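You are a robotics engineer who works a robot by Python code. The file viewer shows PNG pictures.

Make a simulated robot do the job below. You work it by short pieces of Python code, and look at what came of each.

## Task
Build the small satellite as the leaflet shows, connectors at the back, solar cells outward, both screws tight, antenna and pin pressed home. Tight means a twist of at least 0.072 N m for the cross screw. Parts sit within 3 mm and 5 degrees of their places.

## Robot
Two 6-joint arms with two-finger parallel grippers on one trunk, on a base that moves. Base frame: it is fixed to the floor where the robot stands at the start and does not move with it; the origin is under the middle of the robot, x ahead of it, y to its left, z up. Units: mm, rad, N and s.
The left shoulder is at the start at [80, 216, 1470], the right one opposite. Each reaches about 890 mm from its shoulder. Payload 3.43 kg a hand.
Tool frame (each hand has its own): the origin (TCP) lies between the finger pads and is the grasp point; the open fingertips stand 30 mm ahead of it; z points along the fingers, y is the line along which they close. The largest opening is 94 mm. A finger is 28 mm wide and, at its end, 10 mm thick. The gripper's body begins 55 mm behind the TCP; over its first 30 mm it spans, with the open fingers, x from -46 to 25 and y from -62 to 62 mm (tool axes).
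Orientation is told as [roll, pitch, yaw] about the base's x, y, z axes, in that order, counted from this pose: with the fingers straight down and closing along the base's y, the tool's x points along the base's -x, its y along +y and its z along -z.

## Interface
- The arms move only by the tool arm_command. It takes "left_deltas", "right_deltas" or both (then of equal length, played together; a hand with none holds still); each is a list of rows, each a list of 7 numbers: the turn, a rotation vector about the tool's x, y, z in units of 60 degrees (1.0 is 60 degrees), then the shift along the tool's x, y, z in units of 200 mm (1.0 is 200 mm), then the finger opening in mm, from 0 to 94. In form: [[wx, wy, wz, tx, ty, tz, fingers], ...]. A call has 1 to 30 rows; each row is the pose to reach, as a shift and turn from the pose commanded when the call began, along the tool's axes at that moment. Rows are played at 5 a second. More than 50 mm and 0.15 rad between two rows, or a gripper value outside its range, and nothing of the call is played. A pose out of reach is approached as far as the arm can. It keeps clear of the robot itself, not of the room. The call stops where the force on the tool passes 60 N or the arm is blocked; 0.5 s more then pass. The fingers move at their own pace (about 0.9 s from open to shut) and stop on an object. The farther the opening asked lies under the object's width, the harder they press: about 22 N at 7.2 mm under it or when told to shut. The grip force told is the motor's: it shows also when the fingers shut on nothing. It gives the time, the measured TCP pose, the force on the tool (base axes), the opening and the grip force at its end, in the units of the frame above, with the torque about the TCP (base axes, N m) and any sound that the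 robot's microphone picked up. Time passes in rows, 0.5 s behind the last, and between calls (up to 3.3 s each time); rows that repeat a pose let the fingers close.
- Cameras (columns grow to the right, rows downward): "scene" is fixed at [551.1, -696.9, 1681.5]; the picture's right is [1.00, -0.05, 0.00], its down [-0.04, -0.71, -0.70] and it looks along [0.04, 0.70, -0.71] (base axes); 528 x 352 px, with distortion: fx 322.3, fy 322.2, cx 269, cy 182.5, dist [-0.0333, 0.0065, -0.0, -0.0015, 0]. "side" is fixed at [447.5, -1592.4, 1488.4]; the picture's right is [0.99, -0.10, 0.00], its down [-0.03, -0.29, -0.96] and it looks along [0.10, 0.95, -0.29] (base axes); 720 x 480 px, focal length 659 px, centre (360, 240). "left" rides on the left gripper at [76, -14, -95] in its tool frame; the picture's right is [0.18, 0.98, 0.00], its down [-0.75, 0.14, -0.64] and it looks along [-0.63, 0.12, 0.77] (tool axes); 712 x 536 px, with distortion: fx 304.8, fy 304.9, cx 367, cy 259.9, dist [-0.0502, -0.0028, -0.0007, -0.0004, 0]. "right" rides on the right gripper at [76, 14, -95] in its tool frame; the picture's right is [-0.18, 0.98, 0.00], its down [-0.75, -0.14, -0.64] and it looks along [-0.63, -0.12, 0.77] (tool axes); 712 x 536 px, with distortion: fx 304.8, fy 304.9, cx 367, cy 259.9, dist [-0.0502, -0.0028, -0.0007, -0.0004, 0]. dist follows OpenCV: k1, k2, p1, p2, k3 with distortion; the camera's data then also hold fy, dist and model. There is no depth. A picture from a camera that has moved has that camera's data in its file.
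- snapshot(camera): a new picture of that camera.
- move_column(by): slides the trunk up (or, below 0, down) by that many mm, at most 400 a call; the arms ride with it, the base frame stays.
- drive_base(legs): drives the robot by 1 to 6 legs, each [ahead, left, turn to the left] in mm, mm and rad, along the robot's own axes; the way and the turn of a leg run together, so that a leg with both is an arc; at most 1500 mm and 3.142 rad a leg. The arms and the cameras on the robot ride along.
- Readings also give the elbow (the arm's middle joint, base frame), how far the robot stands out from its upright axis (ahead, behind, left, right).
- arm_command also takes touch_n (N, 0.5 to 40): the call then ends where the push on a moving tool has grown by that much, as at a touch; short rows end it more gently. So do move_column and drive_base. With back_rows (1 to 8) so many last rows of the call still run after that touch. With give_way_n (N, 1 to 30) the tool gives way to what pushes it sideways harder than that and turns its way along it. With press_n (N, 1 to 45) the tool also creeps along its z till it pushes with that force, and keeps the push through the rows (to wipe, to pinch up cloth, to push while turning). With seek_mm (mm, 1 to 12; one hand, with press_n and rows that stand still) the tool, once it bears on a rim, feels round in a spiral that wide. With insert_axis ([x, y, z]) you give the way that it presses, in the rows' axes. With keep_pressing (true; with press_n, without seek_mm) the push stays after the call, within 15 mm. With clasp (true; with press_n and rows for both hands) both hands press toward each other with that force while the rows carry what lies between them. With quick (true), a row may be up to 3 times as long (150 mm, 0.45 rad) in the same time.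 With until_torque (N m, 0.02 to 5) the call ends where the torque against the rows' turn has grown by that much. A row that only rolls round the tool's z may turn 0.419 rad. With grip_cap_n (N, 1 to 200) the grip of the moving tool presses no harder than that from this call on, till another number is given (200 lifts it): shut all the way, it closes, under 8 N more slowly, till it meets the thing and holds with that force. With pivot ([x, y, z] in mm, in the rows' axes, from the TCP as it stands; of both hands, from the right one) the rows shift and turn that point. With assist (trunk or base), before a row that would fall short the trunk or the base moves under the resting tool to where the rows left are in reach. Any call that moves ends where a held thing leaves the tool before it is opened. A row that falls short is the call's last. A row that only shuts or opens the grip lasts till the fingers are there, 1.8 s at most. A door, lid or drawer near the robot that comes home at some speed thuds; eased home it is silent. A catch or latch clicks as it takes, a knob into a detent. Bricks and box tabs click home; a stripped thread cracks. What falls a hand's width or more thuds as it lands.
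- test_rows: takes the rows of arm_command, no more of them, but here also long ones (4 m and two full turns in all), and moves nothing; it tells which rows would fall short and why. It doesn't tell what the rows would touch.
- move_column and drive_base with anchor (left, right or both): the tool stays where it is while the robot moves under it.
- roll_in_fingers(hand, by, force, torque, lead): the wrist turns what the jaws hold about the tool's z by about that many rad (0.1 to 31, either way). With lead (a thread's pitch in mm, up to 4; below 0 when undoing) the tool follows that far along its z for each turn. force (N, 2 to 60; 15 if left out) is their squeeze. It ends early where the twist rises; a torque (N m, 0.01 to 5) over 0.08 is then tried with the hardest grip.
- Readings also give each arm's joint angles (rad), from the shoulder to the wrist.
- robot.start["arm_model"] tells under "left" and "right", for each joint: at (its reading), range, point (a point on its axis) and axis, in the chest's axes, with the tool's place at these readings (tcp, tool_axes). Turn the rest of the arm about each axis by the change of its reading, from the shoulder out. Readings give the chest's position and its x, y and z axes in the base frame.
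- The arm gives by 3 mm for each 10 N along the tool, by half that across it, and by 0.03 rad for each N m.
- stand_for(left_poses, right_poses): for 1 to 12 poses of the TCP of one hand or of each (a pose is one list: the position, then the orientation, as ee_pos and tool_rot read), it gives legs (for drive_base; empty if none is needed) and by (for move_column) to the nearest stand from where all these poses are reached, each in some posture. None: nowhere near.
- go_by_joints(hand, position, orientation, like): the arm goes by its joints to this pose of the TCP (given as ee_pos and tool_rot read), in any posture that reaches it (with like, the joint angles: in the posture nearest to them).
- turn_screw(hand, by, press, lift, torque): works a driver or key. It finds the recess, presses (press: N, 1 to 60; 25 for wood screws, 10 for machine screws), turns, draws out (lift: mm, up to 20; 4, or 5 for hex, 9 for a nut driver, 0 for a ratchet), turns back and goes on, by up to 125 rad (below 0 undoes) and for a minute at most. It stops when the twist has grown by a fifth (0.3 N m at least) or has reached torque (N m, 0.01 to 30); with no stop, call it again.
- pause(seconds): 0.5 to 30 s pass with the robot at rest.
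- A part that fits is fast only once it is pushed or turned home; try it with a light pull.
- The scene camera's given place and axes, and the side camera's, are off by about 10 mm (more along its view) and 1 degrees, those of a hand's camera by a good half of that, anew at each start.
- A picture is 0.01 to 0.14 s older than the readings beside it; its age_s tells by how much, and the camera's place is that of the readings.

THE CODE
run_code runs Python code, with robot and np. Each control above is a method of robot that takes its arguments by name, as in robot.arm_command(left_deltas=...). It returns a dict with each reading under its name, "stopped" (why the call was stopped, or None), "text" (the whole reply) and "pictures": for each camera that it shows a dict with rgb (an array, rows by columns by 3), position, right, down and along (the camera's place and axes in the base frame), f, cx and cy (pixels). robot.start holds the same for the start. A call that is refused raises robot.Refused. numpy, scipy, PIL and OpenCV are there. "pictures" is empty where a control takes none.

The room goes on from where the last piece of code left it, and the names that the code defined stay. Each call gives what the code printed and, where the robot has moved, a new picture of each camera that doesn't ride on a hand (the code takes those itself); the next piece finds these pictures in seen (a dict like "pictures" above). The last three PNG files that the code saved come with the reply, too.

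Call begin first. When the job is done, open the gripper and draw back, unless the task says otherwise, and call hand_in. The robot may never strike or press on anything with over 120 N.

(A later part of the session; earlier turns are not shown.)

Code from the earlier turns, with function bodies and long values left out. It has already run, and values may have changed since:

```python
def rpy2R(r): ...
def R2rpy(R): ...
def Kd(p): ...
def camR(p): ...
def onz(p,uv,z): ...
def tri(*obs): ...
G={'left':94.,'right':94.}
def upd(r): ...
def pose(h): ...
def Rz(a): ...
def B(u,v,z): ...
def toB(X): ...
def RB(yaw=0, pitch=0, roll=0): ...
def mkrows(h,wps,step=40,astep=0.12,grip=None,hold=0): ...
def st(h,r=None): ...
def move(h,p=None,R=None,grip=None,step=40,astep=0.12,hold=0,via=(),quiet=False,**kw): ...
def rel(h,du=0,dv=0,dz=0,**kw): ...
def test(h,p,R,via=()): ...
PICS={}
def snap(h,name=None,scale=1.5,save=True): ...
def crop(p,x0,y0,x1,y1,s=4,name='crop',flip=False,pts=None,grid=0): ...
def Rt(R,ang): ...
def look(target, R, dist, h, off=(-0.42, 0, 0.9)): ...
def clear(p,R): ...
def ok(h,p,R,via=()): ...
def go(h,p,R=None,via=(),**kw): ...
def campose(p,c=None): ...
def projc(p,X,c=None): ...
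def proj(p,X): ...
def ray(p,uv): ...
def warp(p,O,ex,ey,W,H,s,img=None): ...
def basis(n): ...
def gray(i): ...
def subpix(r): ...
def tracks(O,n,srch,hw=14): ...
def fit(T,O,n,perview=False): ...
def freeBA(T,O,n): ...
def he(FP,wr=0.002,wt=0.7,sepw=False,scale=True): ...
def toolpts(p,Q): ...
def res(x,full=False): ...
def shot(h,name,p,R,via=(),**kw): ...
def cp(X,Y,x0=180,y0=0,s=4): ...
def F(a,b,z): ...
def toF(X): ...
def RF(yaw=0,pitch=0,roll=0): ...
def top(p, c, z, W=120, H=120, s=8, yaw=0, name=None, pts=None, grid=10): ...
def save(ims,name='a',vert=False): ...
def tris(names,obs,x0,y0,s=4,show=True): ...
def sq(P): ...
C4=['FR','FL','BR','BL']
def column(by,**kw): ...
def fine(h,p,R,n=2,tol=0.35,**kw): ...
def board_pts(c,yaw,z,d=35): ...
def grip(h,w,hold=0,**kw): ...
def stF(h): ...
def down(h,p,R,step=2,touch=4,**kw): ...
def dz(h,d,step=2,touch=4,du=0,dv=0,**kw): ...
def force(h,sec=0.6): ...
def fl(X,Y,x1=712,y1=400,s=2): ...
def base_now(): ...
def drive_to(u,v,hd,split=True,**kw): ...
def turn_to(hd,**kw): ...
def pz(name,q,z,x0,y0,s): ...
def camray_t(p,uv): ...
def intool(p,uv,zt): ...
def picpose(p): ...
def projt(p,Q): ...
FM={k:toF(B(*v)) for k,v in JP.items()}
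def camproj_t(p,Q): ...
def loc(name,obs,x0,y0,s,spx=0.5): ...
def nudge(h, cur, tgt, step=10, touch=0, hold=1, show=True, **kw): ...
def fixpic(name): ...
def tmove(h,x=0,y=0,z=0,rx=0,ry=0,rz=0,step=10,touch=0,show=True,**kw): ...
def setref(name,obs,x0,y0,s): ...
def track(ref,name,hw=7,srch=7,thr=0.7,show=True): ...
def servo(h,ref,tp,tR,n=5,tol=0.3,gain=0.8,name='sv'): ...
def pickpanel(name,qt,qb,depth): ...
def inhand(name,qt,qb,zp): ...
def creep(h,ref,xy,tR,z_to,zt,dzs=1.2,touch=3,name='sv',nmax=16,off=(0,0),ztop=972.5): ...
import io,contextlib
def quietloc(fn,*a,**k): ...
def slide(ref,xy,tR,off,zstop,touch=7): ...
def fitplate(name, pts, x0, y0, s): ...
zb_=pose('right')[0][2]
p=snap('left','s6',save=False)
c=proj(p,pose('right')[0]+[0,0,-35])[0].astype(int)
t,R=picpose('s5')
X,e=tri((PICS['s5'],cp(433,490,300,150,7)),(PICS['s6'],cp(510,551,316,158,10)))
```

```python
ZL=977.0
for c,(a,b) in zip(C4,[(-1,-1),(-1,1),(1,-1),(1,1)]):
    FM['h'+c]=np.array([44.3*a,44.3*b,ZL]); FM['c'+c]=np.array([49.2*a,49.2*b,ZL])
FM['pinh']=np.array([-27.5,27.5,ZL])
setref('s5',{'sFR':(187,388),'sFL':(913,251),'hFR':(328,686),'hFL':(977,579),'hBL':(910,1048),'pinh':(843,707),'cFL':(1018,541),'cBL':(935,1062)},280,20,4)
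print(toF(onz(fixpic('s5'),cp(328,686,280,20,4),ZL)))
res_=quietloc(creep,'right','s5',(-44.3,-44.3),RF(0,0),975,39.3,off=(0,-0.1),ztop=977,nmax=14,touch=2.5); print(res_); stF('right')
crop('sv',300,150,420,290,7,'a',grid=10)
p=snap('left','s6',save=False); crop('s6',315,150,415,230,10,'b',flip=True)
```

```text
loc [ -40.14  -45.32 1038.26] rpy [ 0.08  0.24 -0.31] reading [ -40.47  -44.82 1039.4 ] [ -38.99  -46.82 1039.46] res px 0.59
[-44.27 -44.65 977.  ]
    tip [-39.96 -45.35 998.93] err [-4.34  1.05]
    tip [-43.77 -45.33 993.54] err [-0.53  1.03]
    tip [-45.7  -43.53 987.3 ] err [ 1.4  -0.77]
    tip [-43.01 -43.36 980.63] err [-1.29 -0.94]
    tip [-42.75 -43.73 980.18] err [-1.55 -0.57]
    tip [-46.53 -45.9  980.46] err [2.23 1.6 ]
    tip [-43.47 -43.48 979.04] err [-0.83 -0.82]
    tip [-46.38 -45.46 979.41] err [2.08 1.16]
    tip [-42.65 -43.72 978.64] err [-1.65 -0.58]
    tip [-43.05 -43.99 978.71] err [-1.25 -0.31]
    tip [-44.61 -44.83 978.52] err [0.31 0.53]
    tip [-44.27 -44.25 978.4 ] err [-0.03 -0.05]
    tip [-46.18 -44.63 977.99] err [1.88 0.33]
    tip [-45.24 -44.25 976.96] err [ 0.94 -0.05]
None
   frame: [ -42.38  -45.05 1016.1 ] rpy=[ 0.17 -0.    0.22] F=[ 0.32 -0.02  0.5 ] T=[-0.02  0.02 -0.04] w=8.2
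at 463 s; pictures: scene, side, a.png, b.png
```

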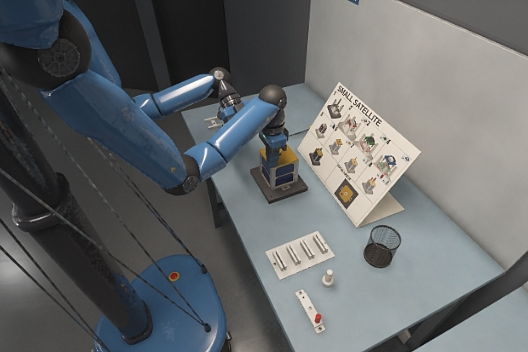

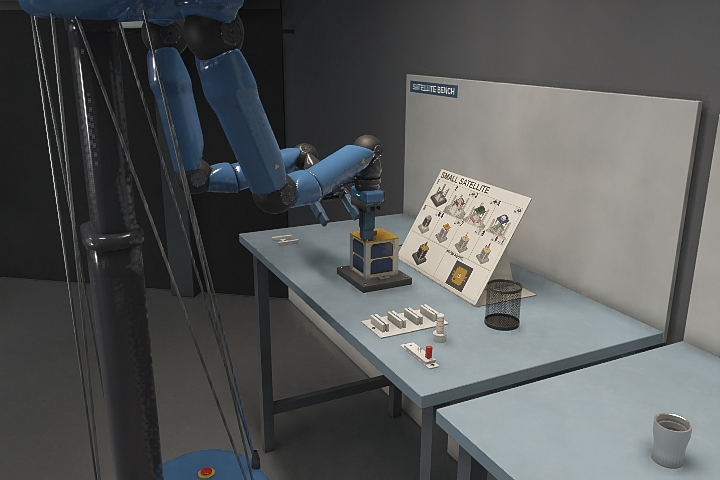

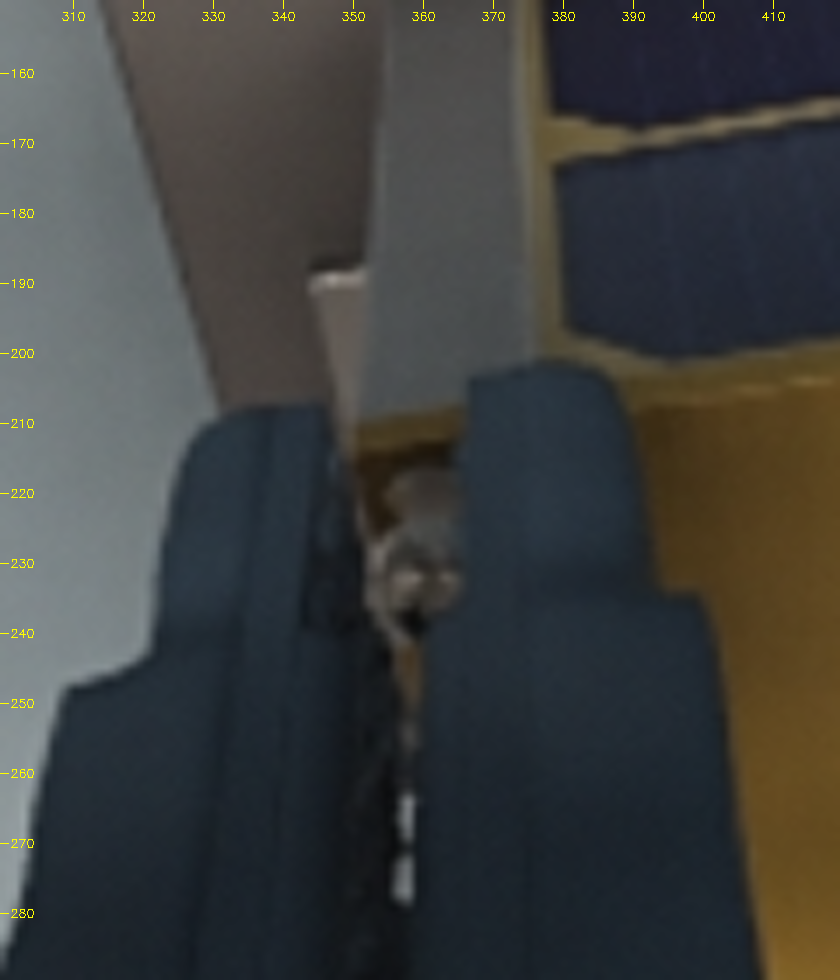

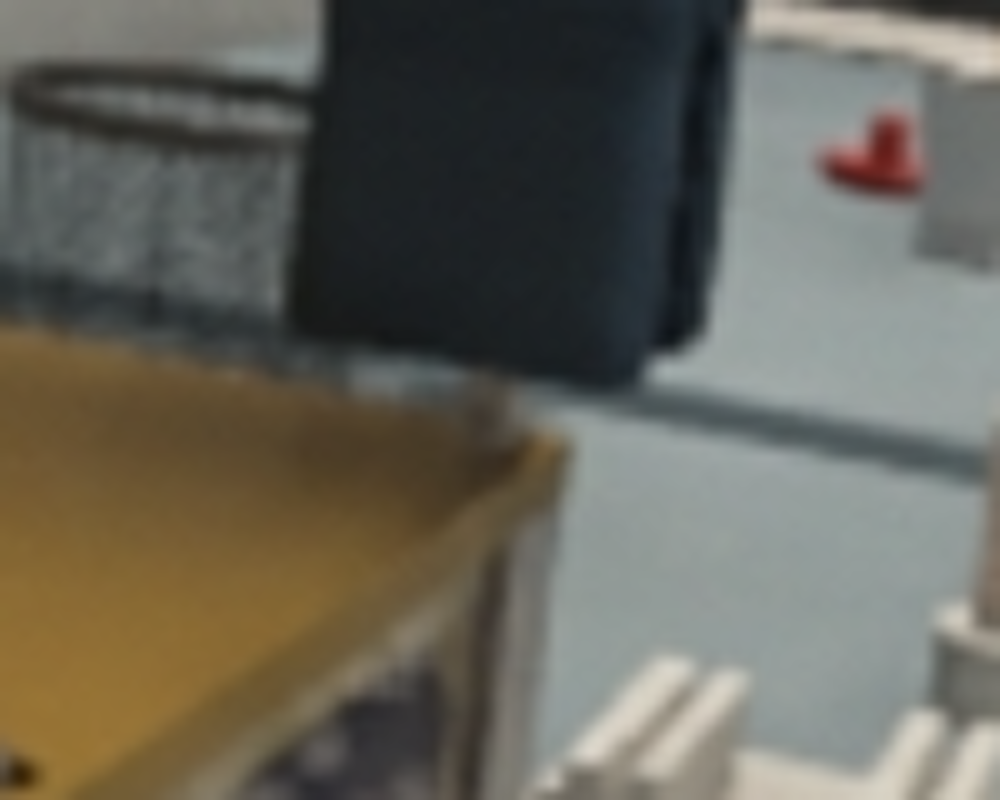

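```python
def tipnow(h,ref,off,show=True):
    snap(h,'sv',save=False)
    with contextlib.redirect_stdout(io.StringIO()): t,R=track(ref,'sv',thr=0.65)
    tp=toF(t+R@off)
    if show: print('tip',tp)
    return tp
tp=tipnow('right','s5',[0,-0.1,39.3])
r=tmove('right',z=7,step=0.6,touch=2.5)
tp=tipnow('right','s5',[0,-0.1,39.3])
crop('sv',300,170,420,290,7,'a',grid=10)
p=snap('left','s6',save=False); crop('s6',315,150,415,230,10,'b',flip=True)
```

```text
tip [-42.03 -43.17 976.13]
right t=465.4 B=[ 592.42 -171.94 1013.2 ] roll/pitch/yaw=[ 0.17 -0.   -1.03] F=[-1.48  0.07  0.5 ] T=[ 0.03  0.01 -0.02] w=8.2 gf=22.1 stop=stopped in row 10 (right hand): the force on the tool changed by as much as was asked; the commanded pose now lies on the row's line, as far along as the tool got
   frame: [ -44.65  -43.42 1013.2 ] rpy=[ 0.17 -0.    0.22] F=[-1.48  0.07  0.5 ] T=[ 0.03  0.01 -0.02] w=8.2 STOP
tip [-44.39 -43.95 973.04]
at 465 s; pictures: scene, side, a.png, b.png
```

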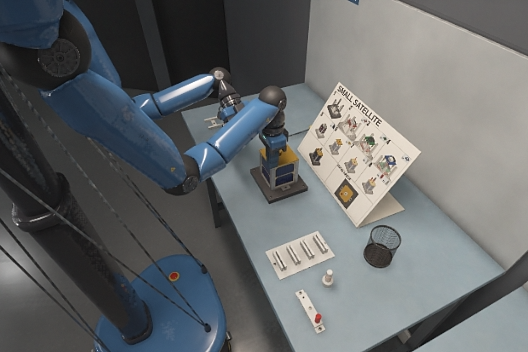

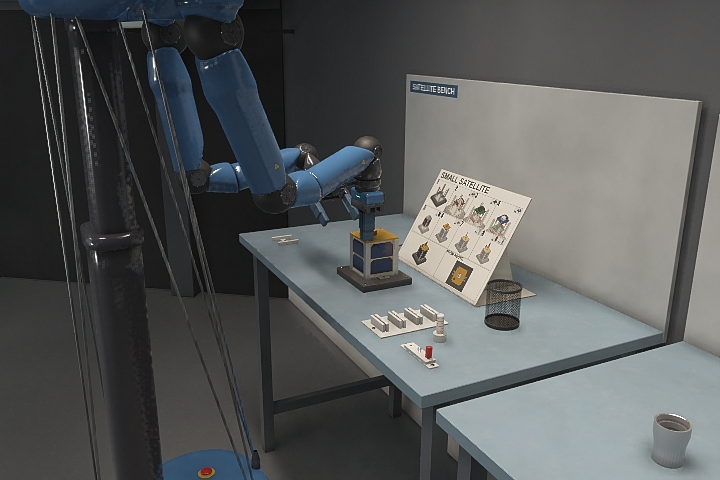

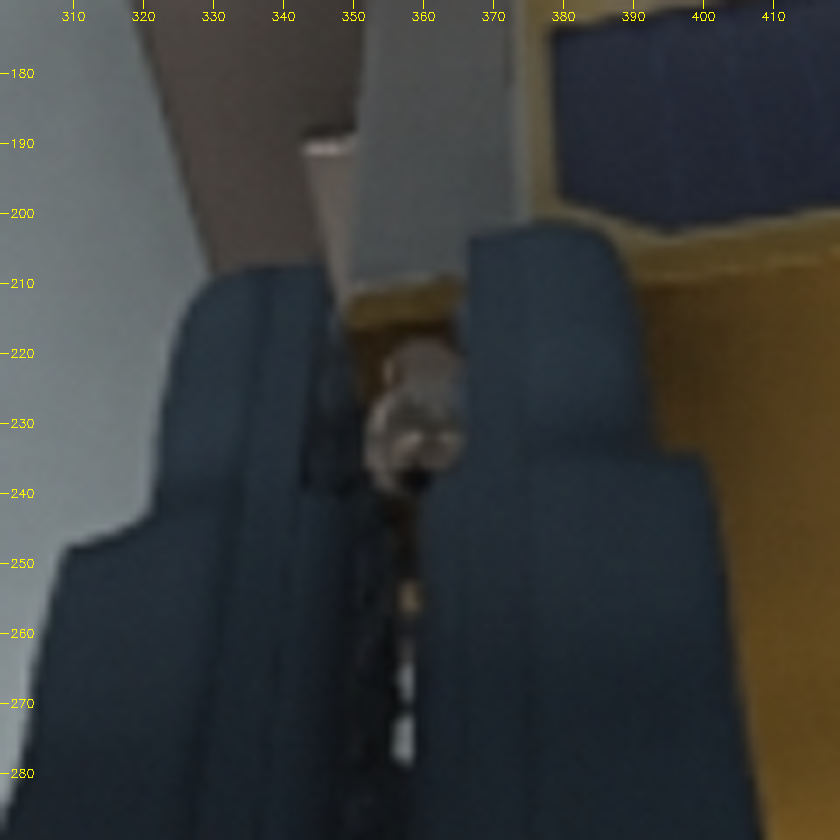

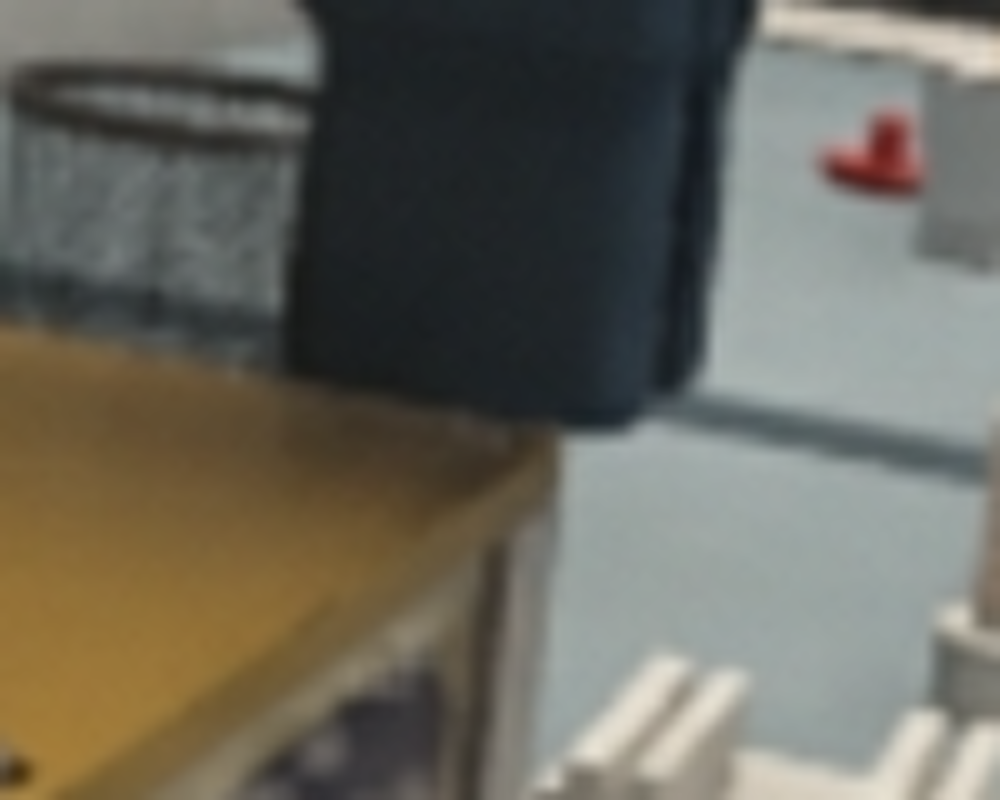

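```python
go('left',B(555,-25,1035),RB(-80,50))
def extra(r): print([l for l in r['text'].split('\n') if l and not l.startswith(('t:','left_','right_','trunk travel','robot x','stands out','chest'))])
tmove('right',z=0.8,step=0.8)
r=upd(robot.roll_in_fingers(hand='right',by=12.5,lead=0.7,force=15)); extra(r); stF('right'); G['right']=r['right_grip_width']
p=snap('right','s7',save=False); crop('s7',300,170,420,290,7,'a',grid=10)
p=snap('left','s6',save=False); crop('s6',315,130,415,210,10,'b',flip=True)
```

```text
left t=466.2 B=[ 552.04  -25.82 1035.6 ] roll/pitch/yaw=[  0.17  50.02 -80.16] F=[-0.13 -0.05 -0.2 ] T=[ 0.02 -0.01  0.  ] w=94.1 gf=0.1 stop=None
    ["left joints allow a turn about the tool's z of: [1.571, -4.363]"]
   frame: [ -44.51  -43.91 1012.7 ] rpy=[ 0.06 -0.    0.22] F=[-0.41 -1.78  2.3 ] T=[ 0.    0.01 -0.03] w=8.2 
['fingers rolled: 12.497', 'strokes: 6']
   frame: [ -43.76  -44.73 1010.1 ] rpy=[-0.11 -0.17  3.26] F=[ 0.23 -0.75 -0.3 ] T=[ 0.02 -0.03  0.03] w=15.3
at 511 s; pictures: scene, side, a.png, b.png
```

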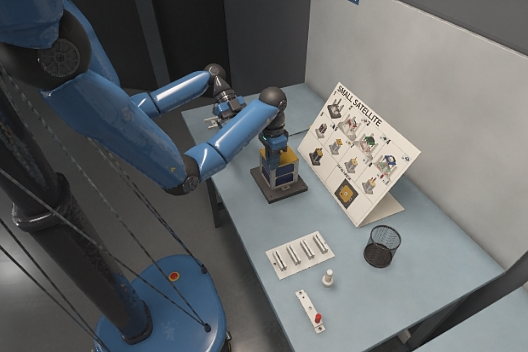

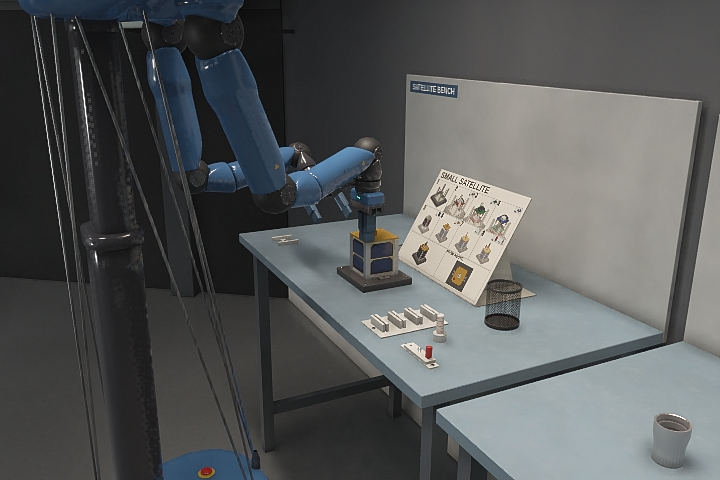

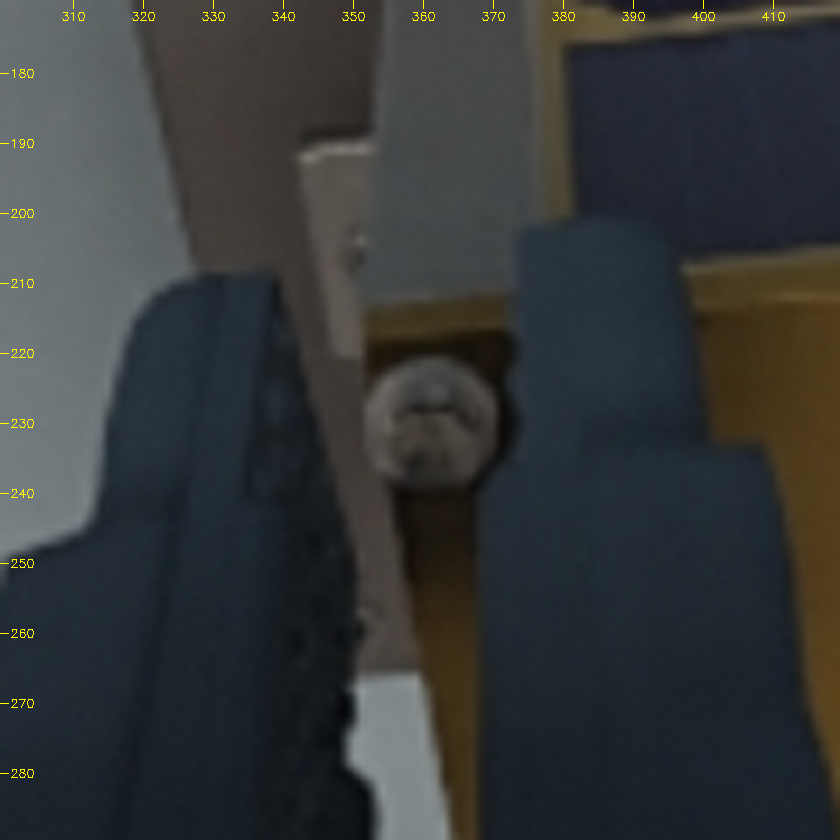

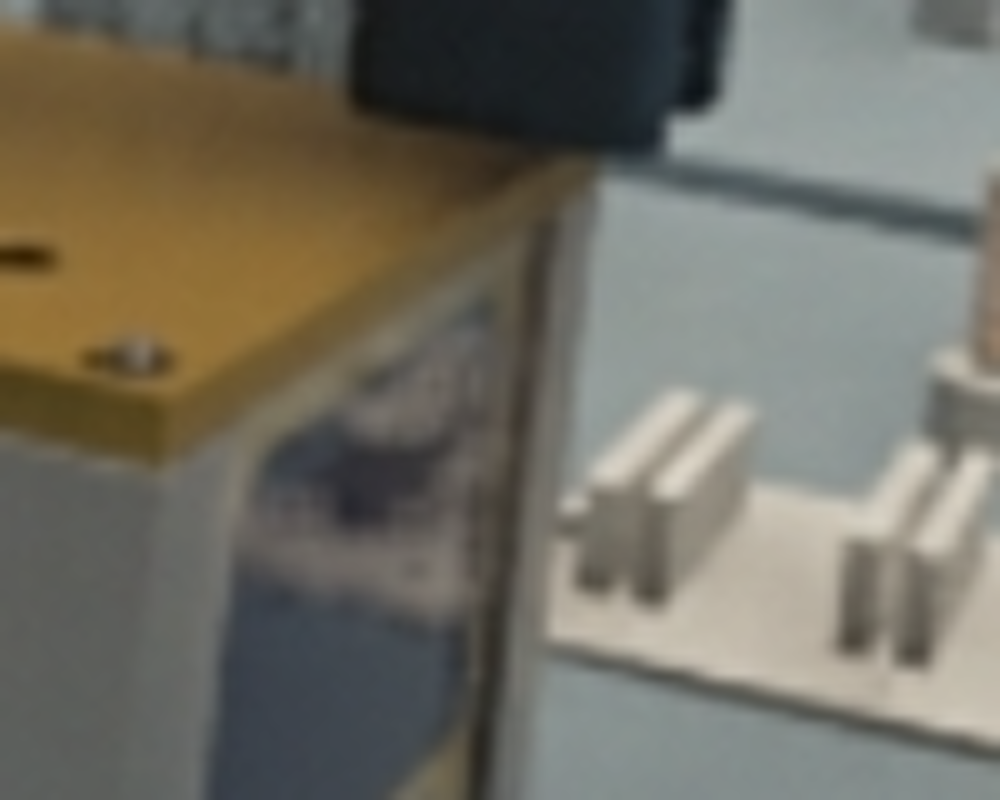

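```python
grip('right',0,hold=1); force('right')
z0=pose('right')[0][2]
r=tmove('right',z=-4,step=0.6,touch=3.5); force('right')
print(pose('right')[0][2]-z0)
if r['stopped']:
    tmove('right',z=0.5,step=0.5)
else:
    tmove('right',z=4.5,step=0.6,touch=2.5)
grip('right',16)
tmove('right',z=-25,step=8,hold=1)
p=snap('left','s6',save=False); crop('s6',315,130,415,210,10,'b',flip=True)
p=snap('right','s7',save=False); crop('s7',300,150,420,270,7,'a',grid=10)
```

```text
right t=511.9 B=[ 593.46 -173.34 1009.7 ] roll/pitch/yaw=[-0.11 -0.23  2.01] F=[-0.39 -0.16  0.2 ] T=[-0.   -0.01  0.01] w=7.9 gf=22.3 stop=None
   frame: [ -43.57  -44.8  1009.7 ] rpy=[-0.11 -0.23  3.26] F=[ 0.   0.  -1.4] T=[ 0.02  0.02 -0.04] w=7.9 
right t=513.9 B=[ 593.46 -173.34 1009.7 ] roll/pitch/yaw=[-0.11 -0.23  2.01] F=[-0.27  0.65  0.9 ] T=[-0.05  0.01  0.  ] w=7.9 gf=22.1 stop=stopped in row 4 (right hand): the force on the tool changed by as much as was asked; the commanded pose now lies on the row's line, as far along as the tool got
   frame: [ -43.57  -44.8  1009.7 ] rpy=[-0.11 -0.23  3.26] F=[-0.27  0.65  0.9 ] T=[-0.05  0.01  0.  ] w=7.9 STOP
   frame: [ -43.57  -44.8  1009.7 ] rpy=[-0.11 -0.17  3.26] F=[-0.3 -0.2  0.6] T=[-0.01  0.    0.02] w=7.9 
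0.0
   frame: [ -43.57  -44.8  1009.7 ] rpy=[-0.11 -0.23  3.26] F=[ 0.66 -1.03  0.8 ] T=[-0.    0.02 -0.01] w=7.9 
right t=515.5 B=[ 593.56 -172.84 1009.4 ] roll/pitch/yaw=[-0.11 -0.23  2.01] F=[-0.01 -0.54  0.7 ] T=[-0.05 -0.01  0.01] w=16.1 gf=0.0 stop=None
   frame: [ -44.11  -46.2  1034.5 ] rpy=[-0.11 -0.17  3.26] F=[-0.08 -0.18 -0.2 ] T=[ 0.   -0.02  0.  ] w=16.1
at 517 s; pictures: scene, side, b.png, a.png
```

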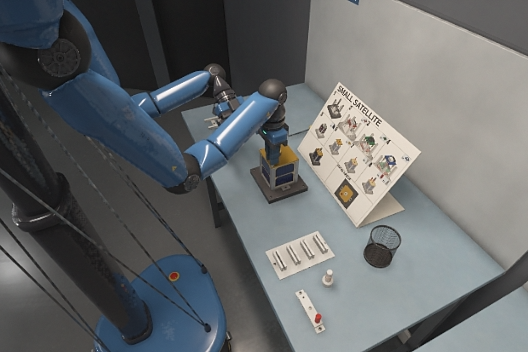

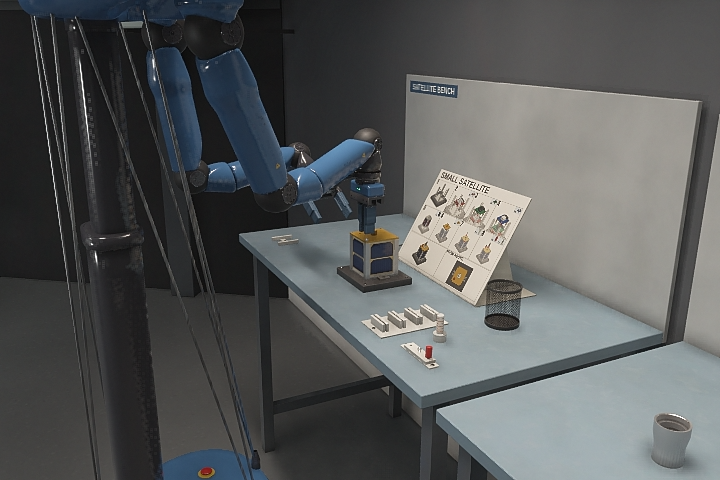

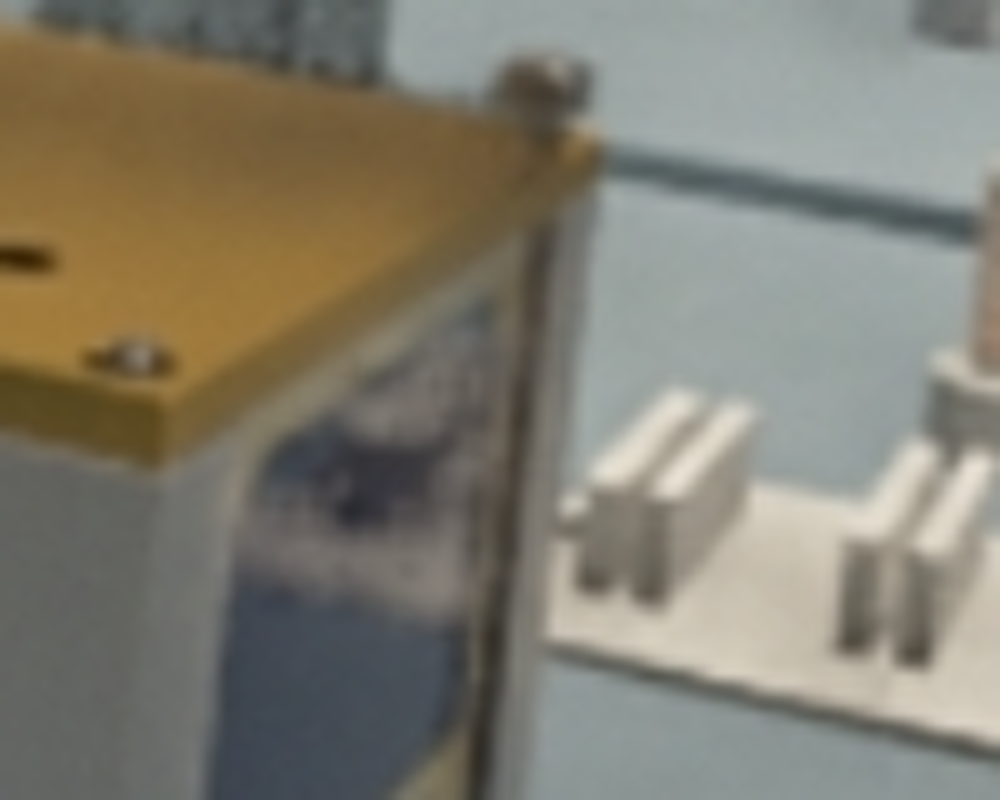

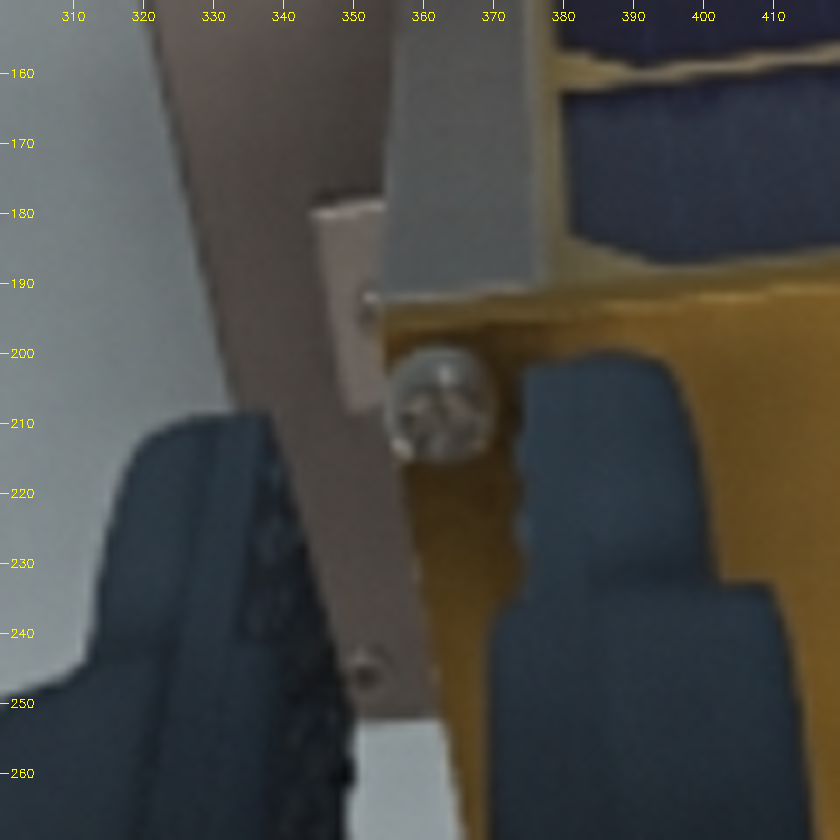

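```python
go('left',B(620,50,1035),RB(-75,50))
go('right',B(520,-500,1010),RB(0,0),via=[(B(590,-260,1035),RB(0,0))],grip=18)
go('right',B(499,-585.5,940),RB(-90,0))
go('right',B(499,-585.5,914),RB(-90,0),hold=1,step=15)
p=snap('right','s8',save=False); crop('s8',270,130,450,290,6,'a',grid=10,pts=camproj_t(p,[(0,0,pose('right')[0][2]-868.6)]))
```

```text
left t=517.8 B=[ 618.55   49.99 1034.2 ] roll/pitch/yaw=[  0.06  50.31 -75.  ] F=[-0.46  0.19  0.3 ] T=[ 0.01 -0.01  0.01] w=94.1 gf=0.1 stop=None
    ["left joints allow a turn about the tool's z of: [1.571, -4.363]"]
right t=520.4 B=[ 521.29 -497.01 1008.1 ] roll/pitch/yaw=[0.23 0.17 0.23] F=[ 0.27 -0.65 -1.  ] T=[-0.03 -0.01 -0.02] w=17.3 gf=0.1 stop=None
    ["right joints allow a turn about the tool's z of: [3.316, -2.443]"]
right t=523.6 B=[ 498.82 -586.92  941.2 ] roll/pitch/yaw=[  0.17  -0.23 -90.36] F=[-0.24 -0.33 -0.4 ] T=[ 0.04 -0.04  0.  ] w=17.3 gf=0.1 stop=None
    ["right joints allow a turn about the tool's z of: [2.094, -3.84]"]
right t=524.6 B=[ 498.46 -585.69  912.9 ] roll/pitch/yaw=[ -0.06   0.46 -89.61] F=[0.25 0.87 0.2 ] T=[-0.01  0.01  0.  ] w=17.3 gf=0.1 stop=None
    ["right joints allow a turn about the tool's z of: [2.094, -3.84]"]
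at 525 s; pictures: scene, side, a.png
```

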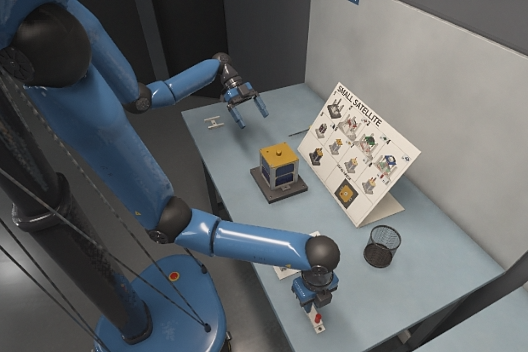

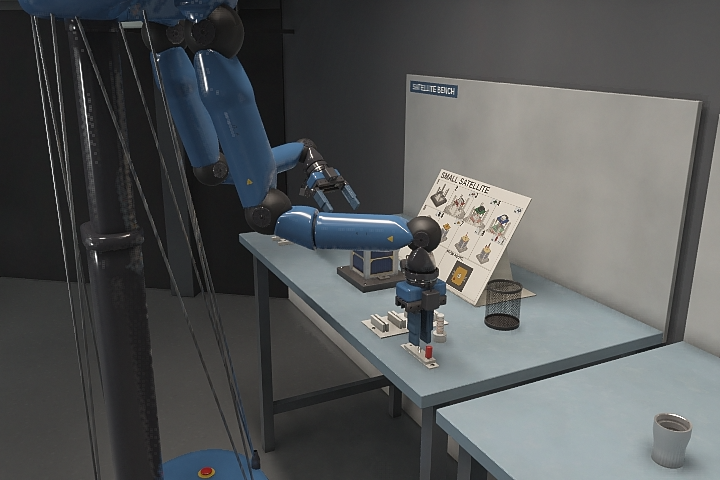

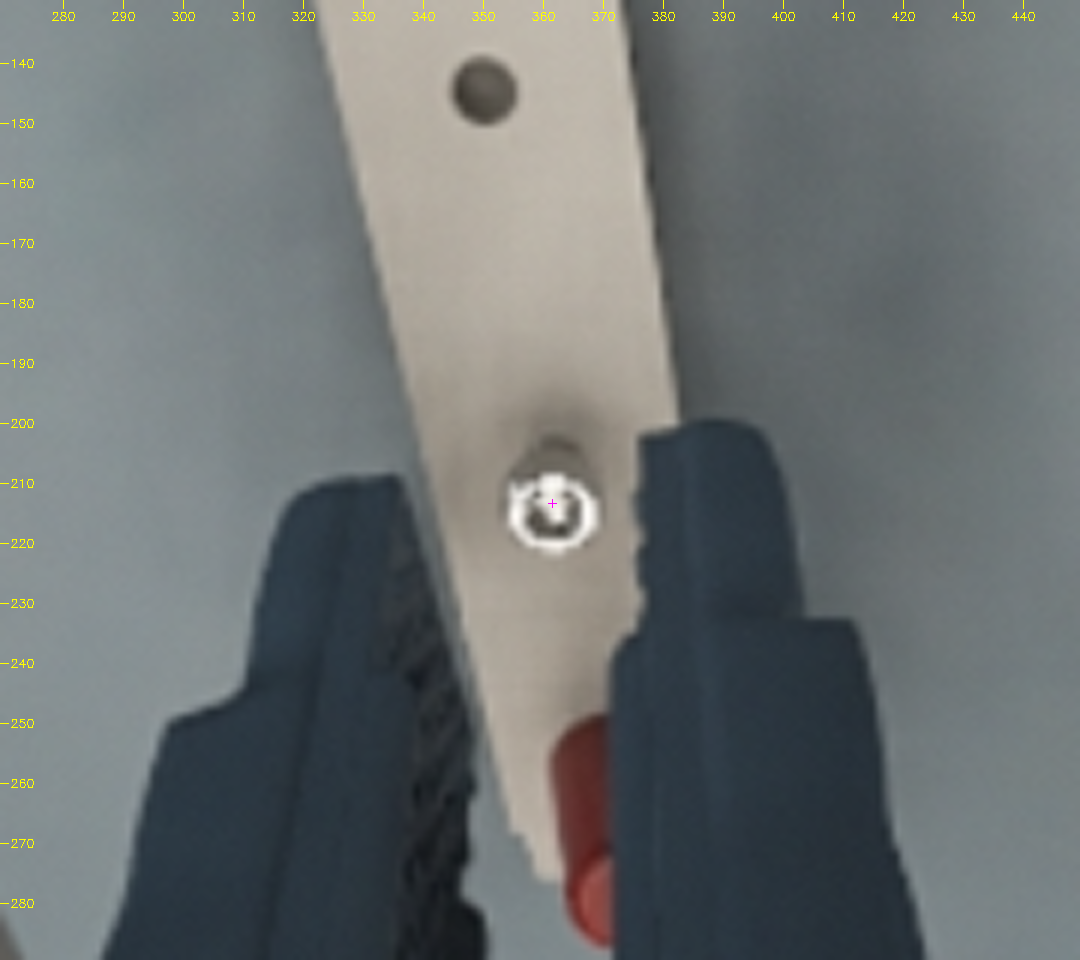

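```python
e=intool('s8',cp(553,514,270,130,6),pose('right')[0][2]-868.6); print(e)
tmove('right',e[0],e[1],15,ry=0,step=7,hold=1)
r=tmove('right',z=11,step=1.2,touch=2.5)
tmove('right',z=-3,step=1.5,hold=1)
p=snap('right','s9',save=False); crop('s9',300,170,420,290,7,'b',grid=10,pts=camproj_t(p,[(0,0,25)]))
grip('right',0,hold=2)
tmove('right',z=-30,step=4,touch=6)
go('right',B(520,-520,1000),RB(-30,0),step=30)
shot('right','s10',F(44.3,44.3,1036),RF(0,0),step=30,via=[(B(620,-300,1040),RB(0,0))])
crop('s10',160,20,480,300,4,'a',grid=20)
p=snap('left','s11',save=False)
c=proj(p,pose('right')[0]+[0,0,-35])[0].astype(int); print(c)
crop('s11',c[0]-50,c[1]-60,c[0]+50,c[1]+40,9,'c',grid=10)
```

```text
[-1.08 -0.12 44.3 ]
   frame: [-130.62 -460.21  899.3 ] rpy=[ -0.06   0.46 -88.36] F=[0.35 0.07 0.4 ] T=[-0.01  0.01  0.05] w=17.3 
right t=527.9 B=[ 497.71 -586.46  891.3 ] roll/pitch/yaw=[ -0.06   0.46 -89.61] F=[ 1.04 -0.1   0.3 ] T=[-0.01  0.01  0.  ] w=17.3 gf=0.2 stop=stopped in row 9 (right hand): the force on the tool changed by as much as was asked; the commanded pose now lies on the row's line, as far along as the tool got
   frame: [-130.29 -459.91  891.3 ] rpy=[ -0.06   0.46 -88.36] F=[ 1.04 -0.1   0.3 ] T=[-0.01  0.01  0.  ] w=17.3 STOP
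   frame: [-131.17 -461.07  893.7 ] rpy=[ -0.06   0.46 -88.36] F=[1.03 0.66 0.9 ] T=[-0.01 -0.04  0.02] w=17.3 
right t=529.7 B=[ 498.96 -587.09  894.5 ] roll/pitch/yaw=[ -0.06   0.46 -89.61] F=[-0.52 -0.22  0.1 ] T=[-0.01  0.   -0.03] w=8.2 gf=21.8 stop=None
   frame: [-129.73 -458.74  924.4 ] rpy=[ -0.06   0.46 -88.36] F=[ 0.02 -0.22 -0.5 ] T=[-0.01 -0.02  0.01] w=8.2 
right t=533.9 B=[ 520.17 -520.77  999.7 ] roll/pitch/yaw=[ -0.    -0.11 -30.14] F=[ 0.71 -1.16  0.2 ] T=[0.02 0.02 0.04] w=8.2 gf=21.9 stop=None
    ["right joints allow a turn about the tool's z of: [2.967, -2.967]"]
right t=538.3 B=[ 683.83  -86.59 1035.7 ] roll/pitch/yaw=[ 0.17 -0.   -1.26] F=[0.61 1.48 1.  ] T=[-0.03  0.01  0.01] w=8.2 gf=21.8 stop=None
[374 222]
at 538 s; pictures: scene, side, b.png, a.png, c.png
```

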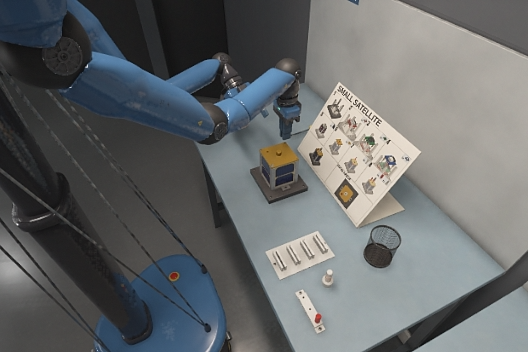

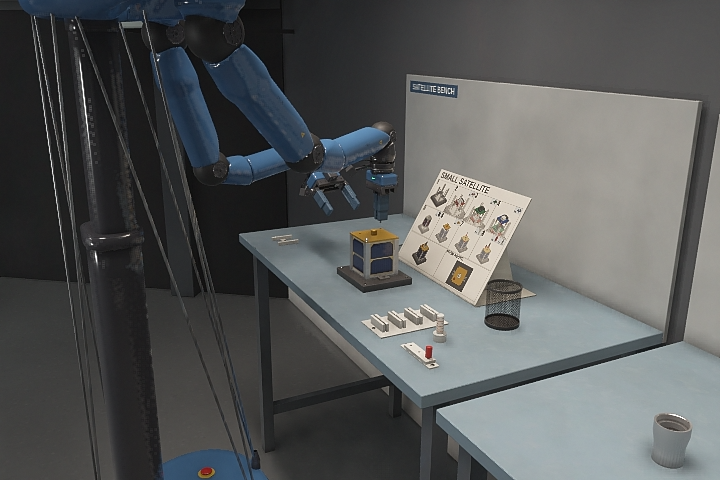

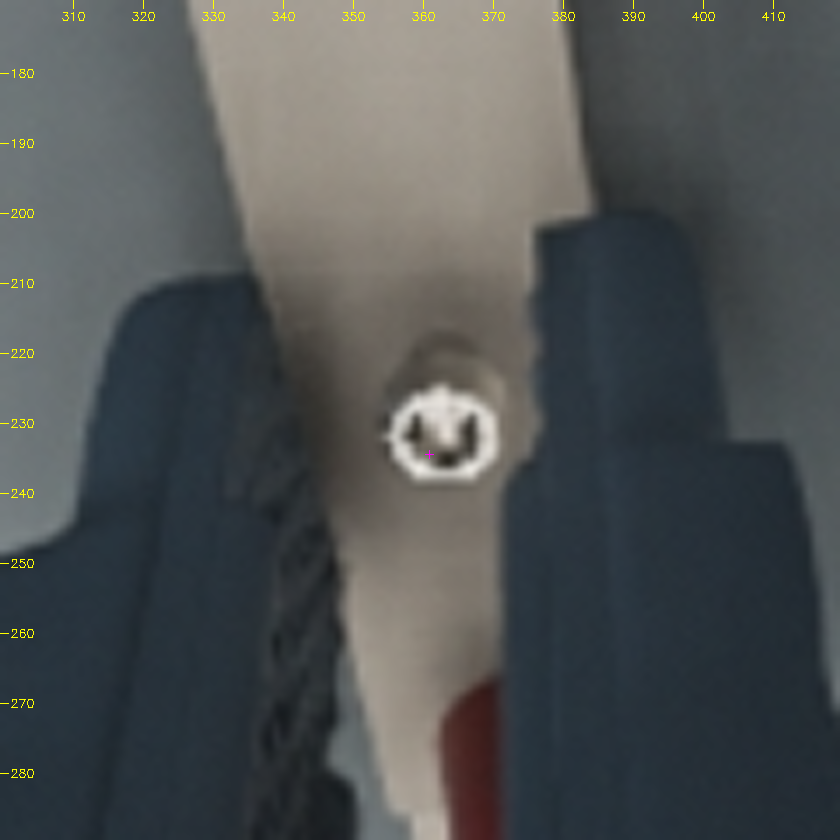

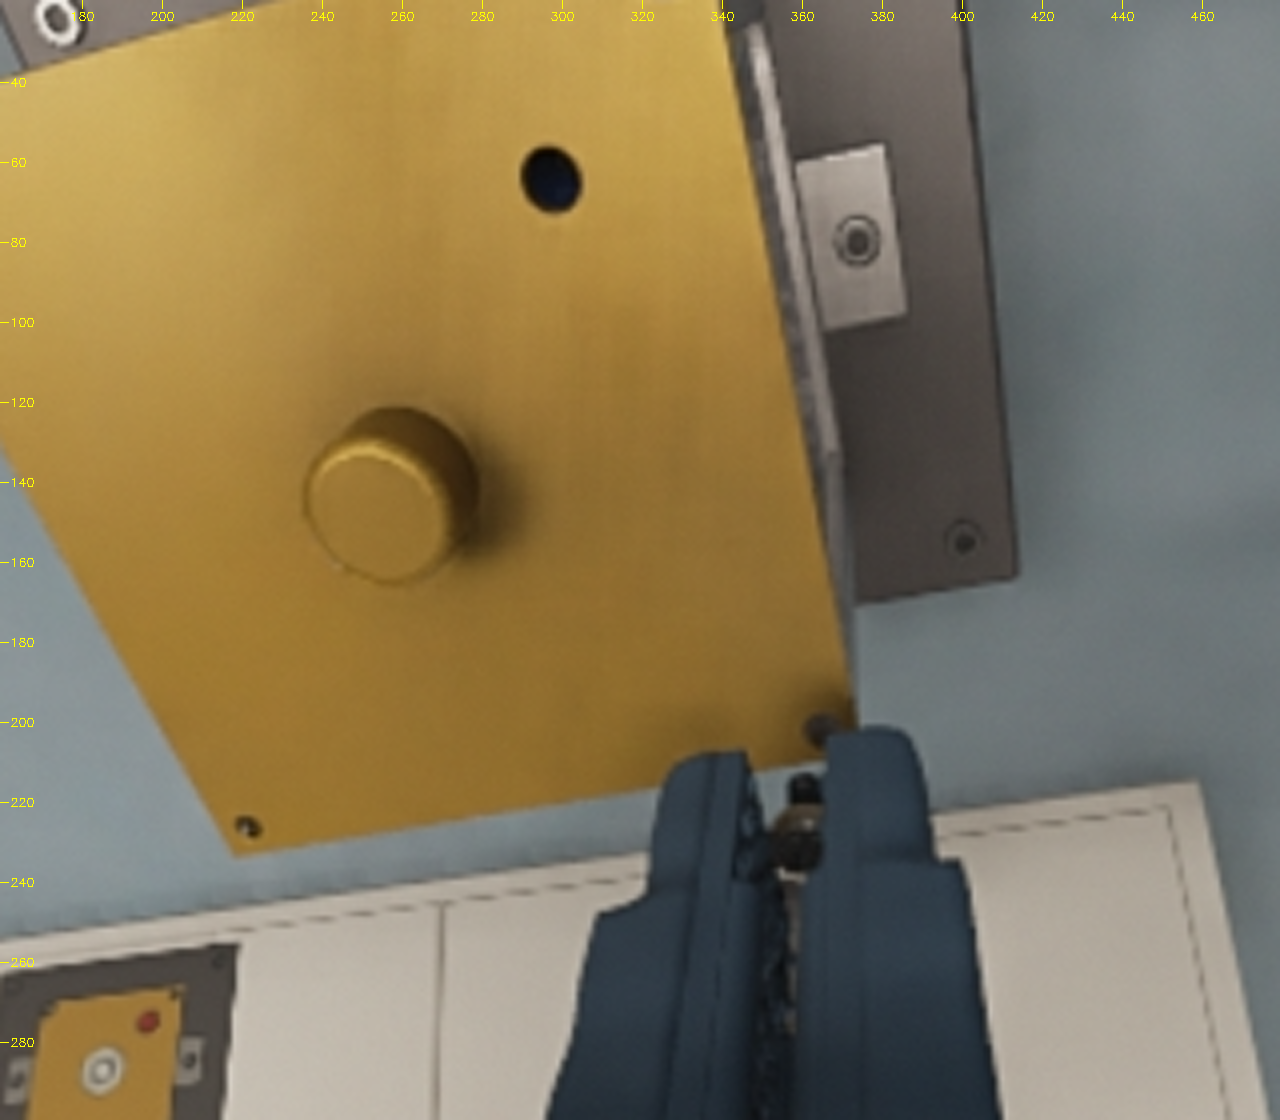

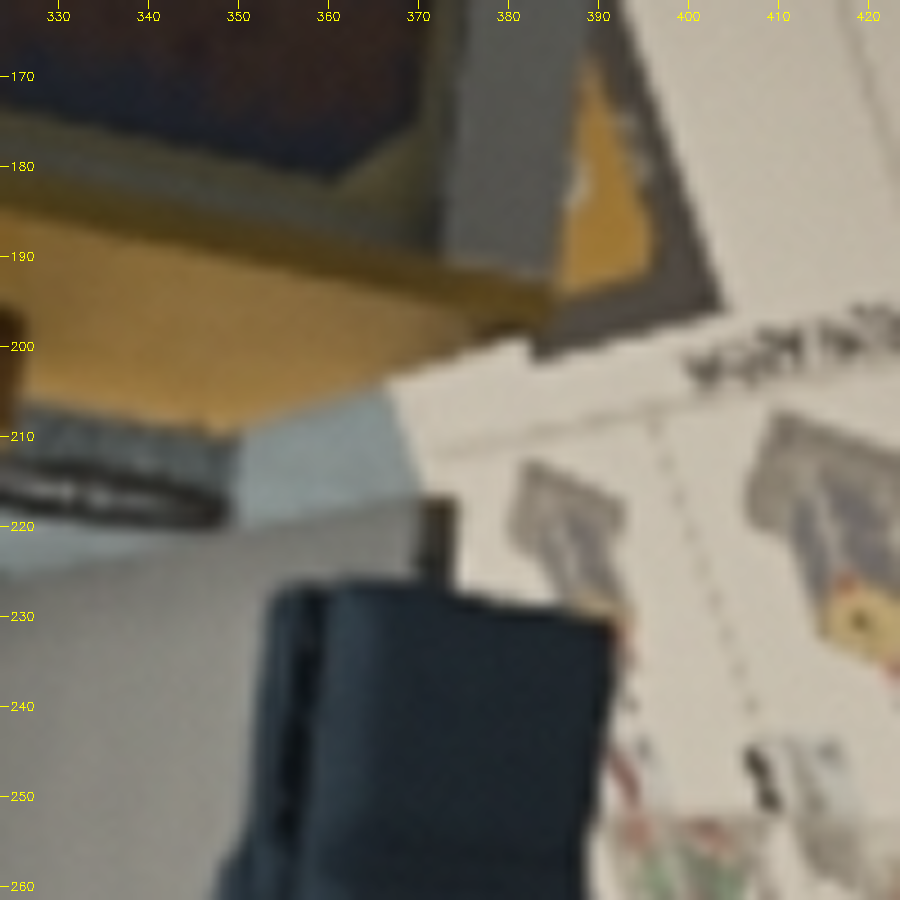

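```python
FM['boss']=np.array([0,0,ZL+13])
setref('s10',{'sFR':(58,18),'tabL':(857,241),'sBL':(963,541),'hBR':(248,827),'cBR':(235,856),'pinh':(551,179),'boss':(378,514)},160,20,4)
print(toF(onz(fixpic('s10'),cp(822,731,160,20,4),ZL)))
e=intool('s10',cp(804,787,160,20,4),39.6); print(e)
t,R=picpose('s10'); X,er=tri((PICS['s10'],cp(804,787,160,20,4)),(PICS['s11'],cp(436,498,324,162,9))); print((X-t)@R,er)
def creep2(h,ref,xy,tR,zt,off,ztop,z_to,tol=0.7,touch=2.5,nmax=18,gain=0.55):
    for i in range(nmax):
        tp=tipnow(h,ref,[off[0],off[1],zt],show=False); e=np.array(xy)-tp[:2]; gap=tp[2]-ztop
        print('    tip',tp,'err',e)
        if tp[2]<z_to: return True
        big=np.linalg.norm(e)>tol
        dzz=min(gap-3,6) if gap>4.5 else (0.3 if big and gap>1 else (0 if big and gap>-0.5 else 1.0))
        g=(gain if big else 0.2) if gap<8 else 0.8
        d=F(e[0]*g,e[1]*g,0)-F(0,0,0)+[0,0,-dzz]
        p,Rr=pose(h); r=move(h,p+d,Rr,step=3,quiet=True,hold=1)
        f=toB(r[h+'_ft_force'])
        if f[2]>touch: print('contact',f); tipnow(h,ref,[off[0],off[1],zt]); return False
    tipnow(h,ref,[off[0],off[1],zt])
off2=(e[0],e[1])
print(creep2('right','s10',(44.3,44.3),RF(0,0),39.6,off2,977,975.5)); stF('right')
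crop('sv',300,150,420,290,7,'a',grid=10)
p=snap('left','s11',save=False); crop('s11',330,160,430,240,10,'b',flip=True)
```

```text
loc [  43.15   42.41 1035.7 ] rpy [ 0.38 -0.01 -0.09] reading [  44.88   43.9  1035.7 ] [  45.87   45.01 1037.18] res px 0.52
[ 44.77  44.27 977.  ]
[ 1.16 -0.19 39.6 ]
[ 2.48 -0.59 40.09] [1.4, 1.4]
    tip [ 42.06  42.29 996.32] err [2.24 2.01]
    tip [ 43.63  44.65 990.57] err [ 0.67 -0.35]
    tip [ 43.86  43.83 985.45] err [0.44 0.47]
    tip [ 44.37  44.04 979.04] err [-0.07  0.26]
    tip [ 43.67  44.56 978.61] err [ 0.63 -0.26]
    tip [ 44.4   44.06 977.99] err [-0.1   0.24]
    tip [ 44.35  44.15 977.45] err [-0.05  0.15]
    tip [ 45.37  44.56 977.06] err [-1.07 -0.26]
    tip [ 44.55  44.33 976.59] err [-0.25 -0.03]
    tip [ 44.73  44.49 975.37] err [-0.43 -0.19]
True
   frame: [  47.26   43.95 1014.5 ] rpy=[ 0.17 -0.   -0.01] F=[-0.56 -0.31 -0.1 ] T=[-0.04 -0.03 -0.03] w=8.2
at 544 s; pictures: scene, side, a.png, b.png
```

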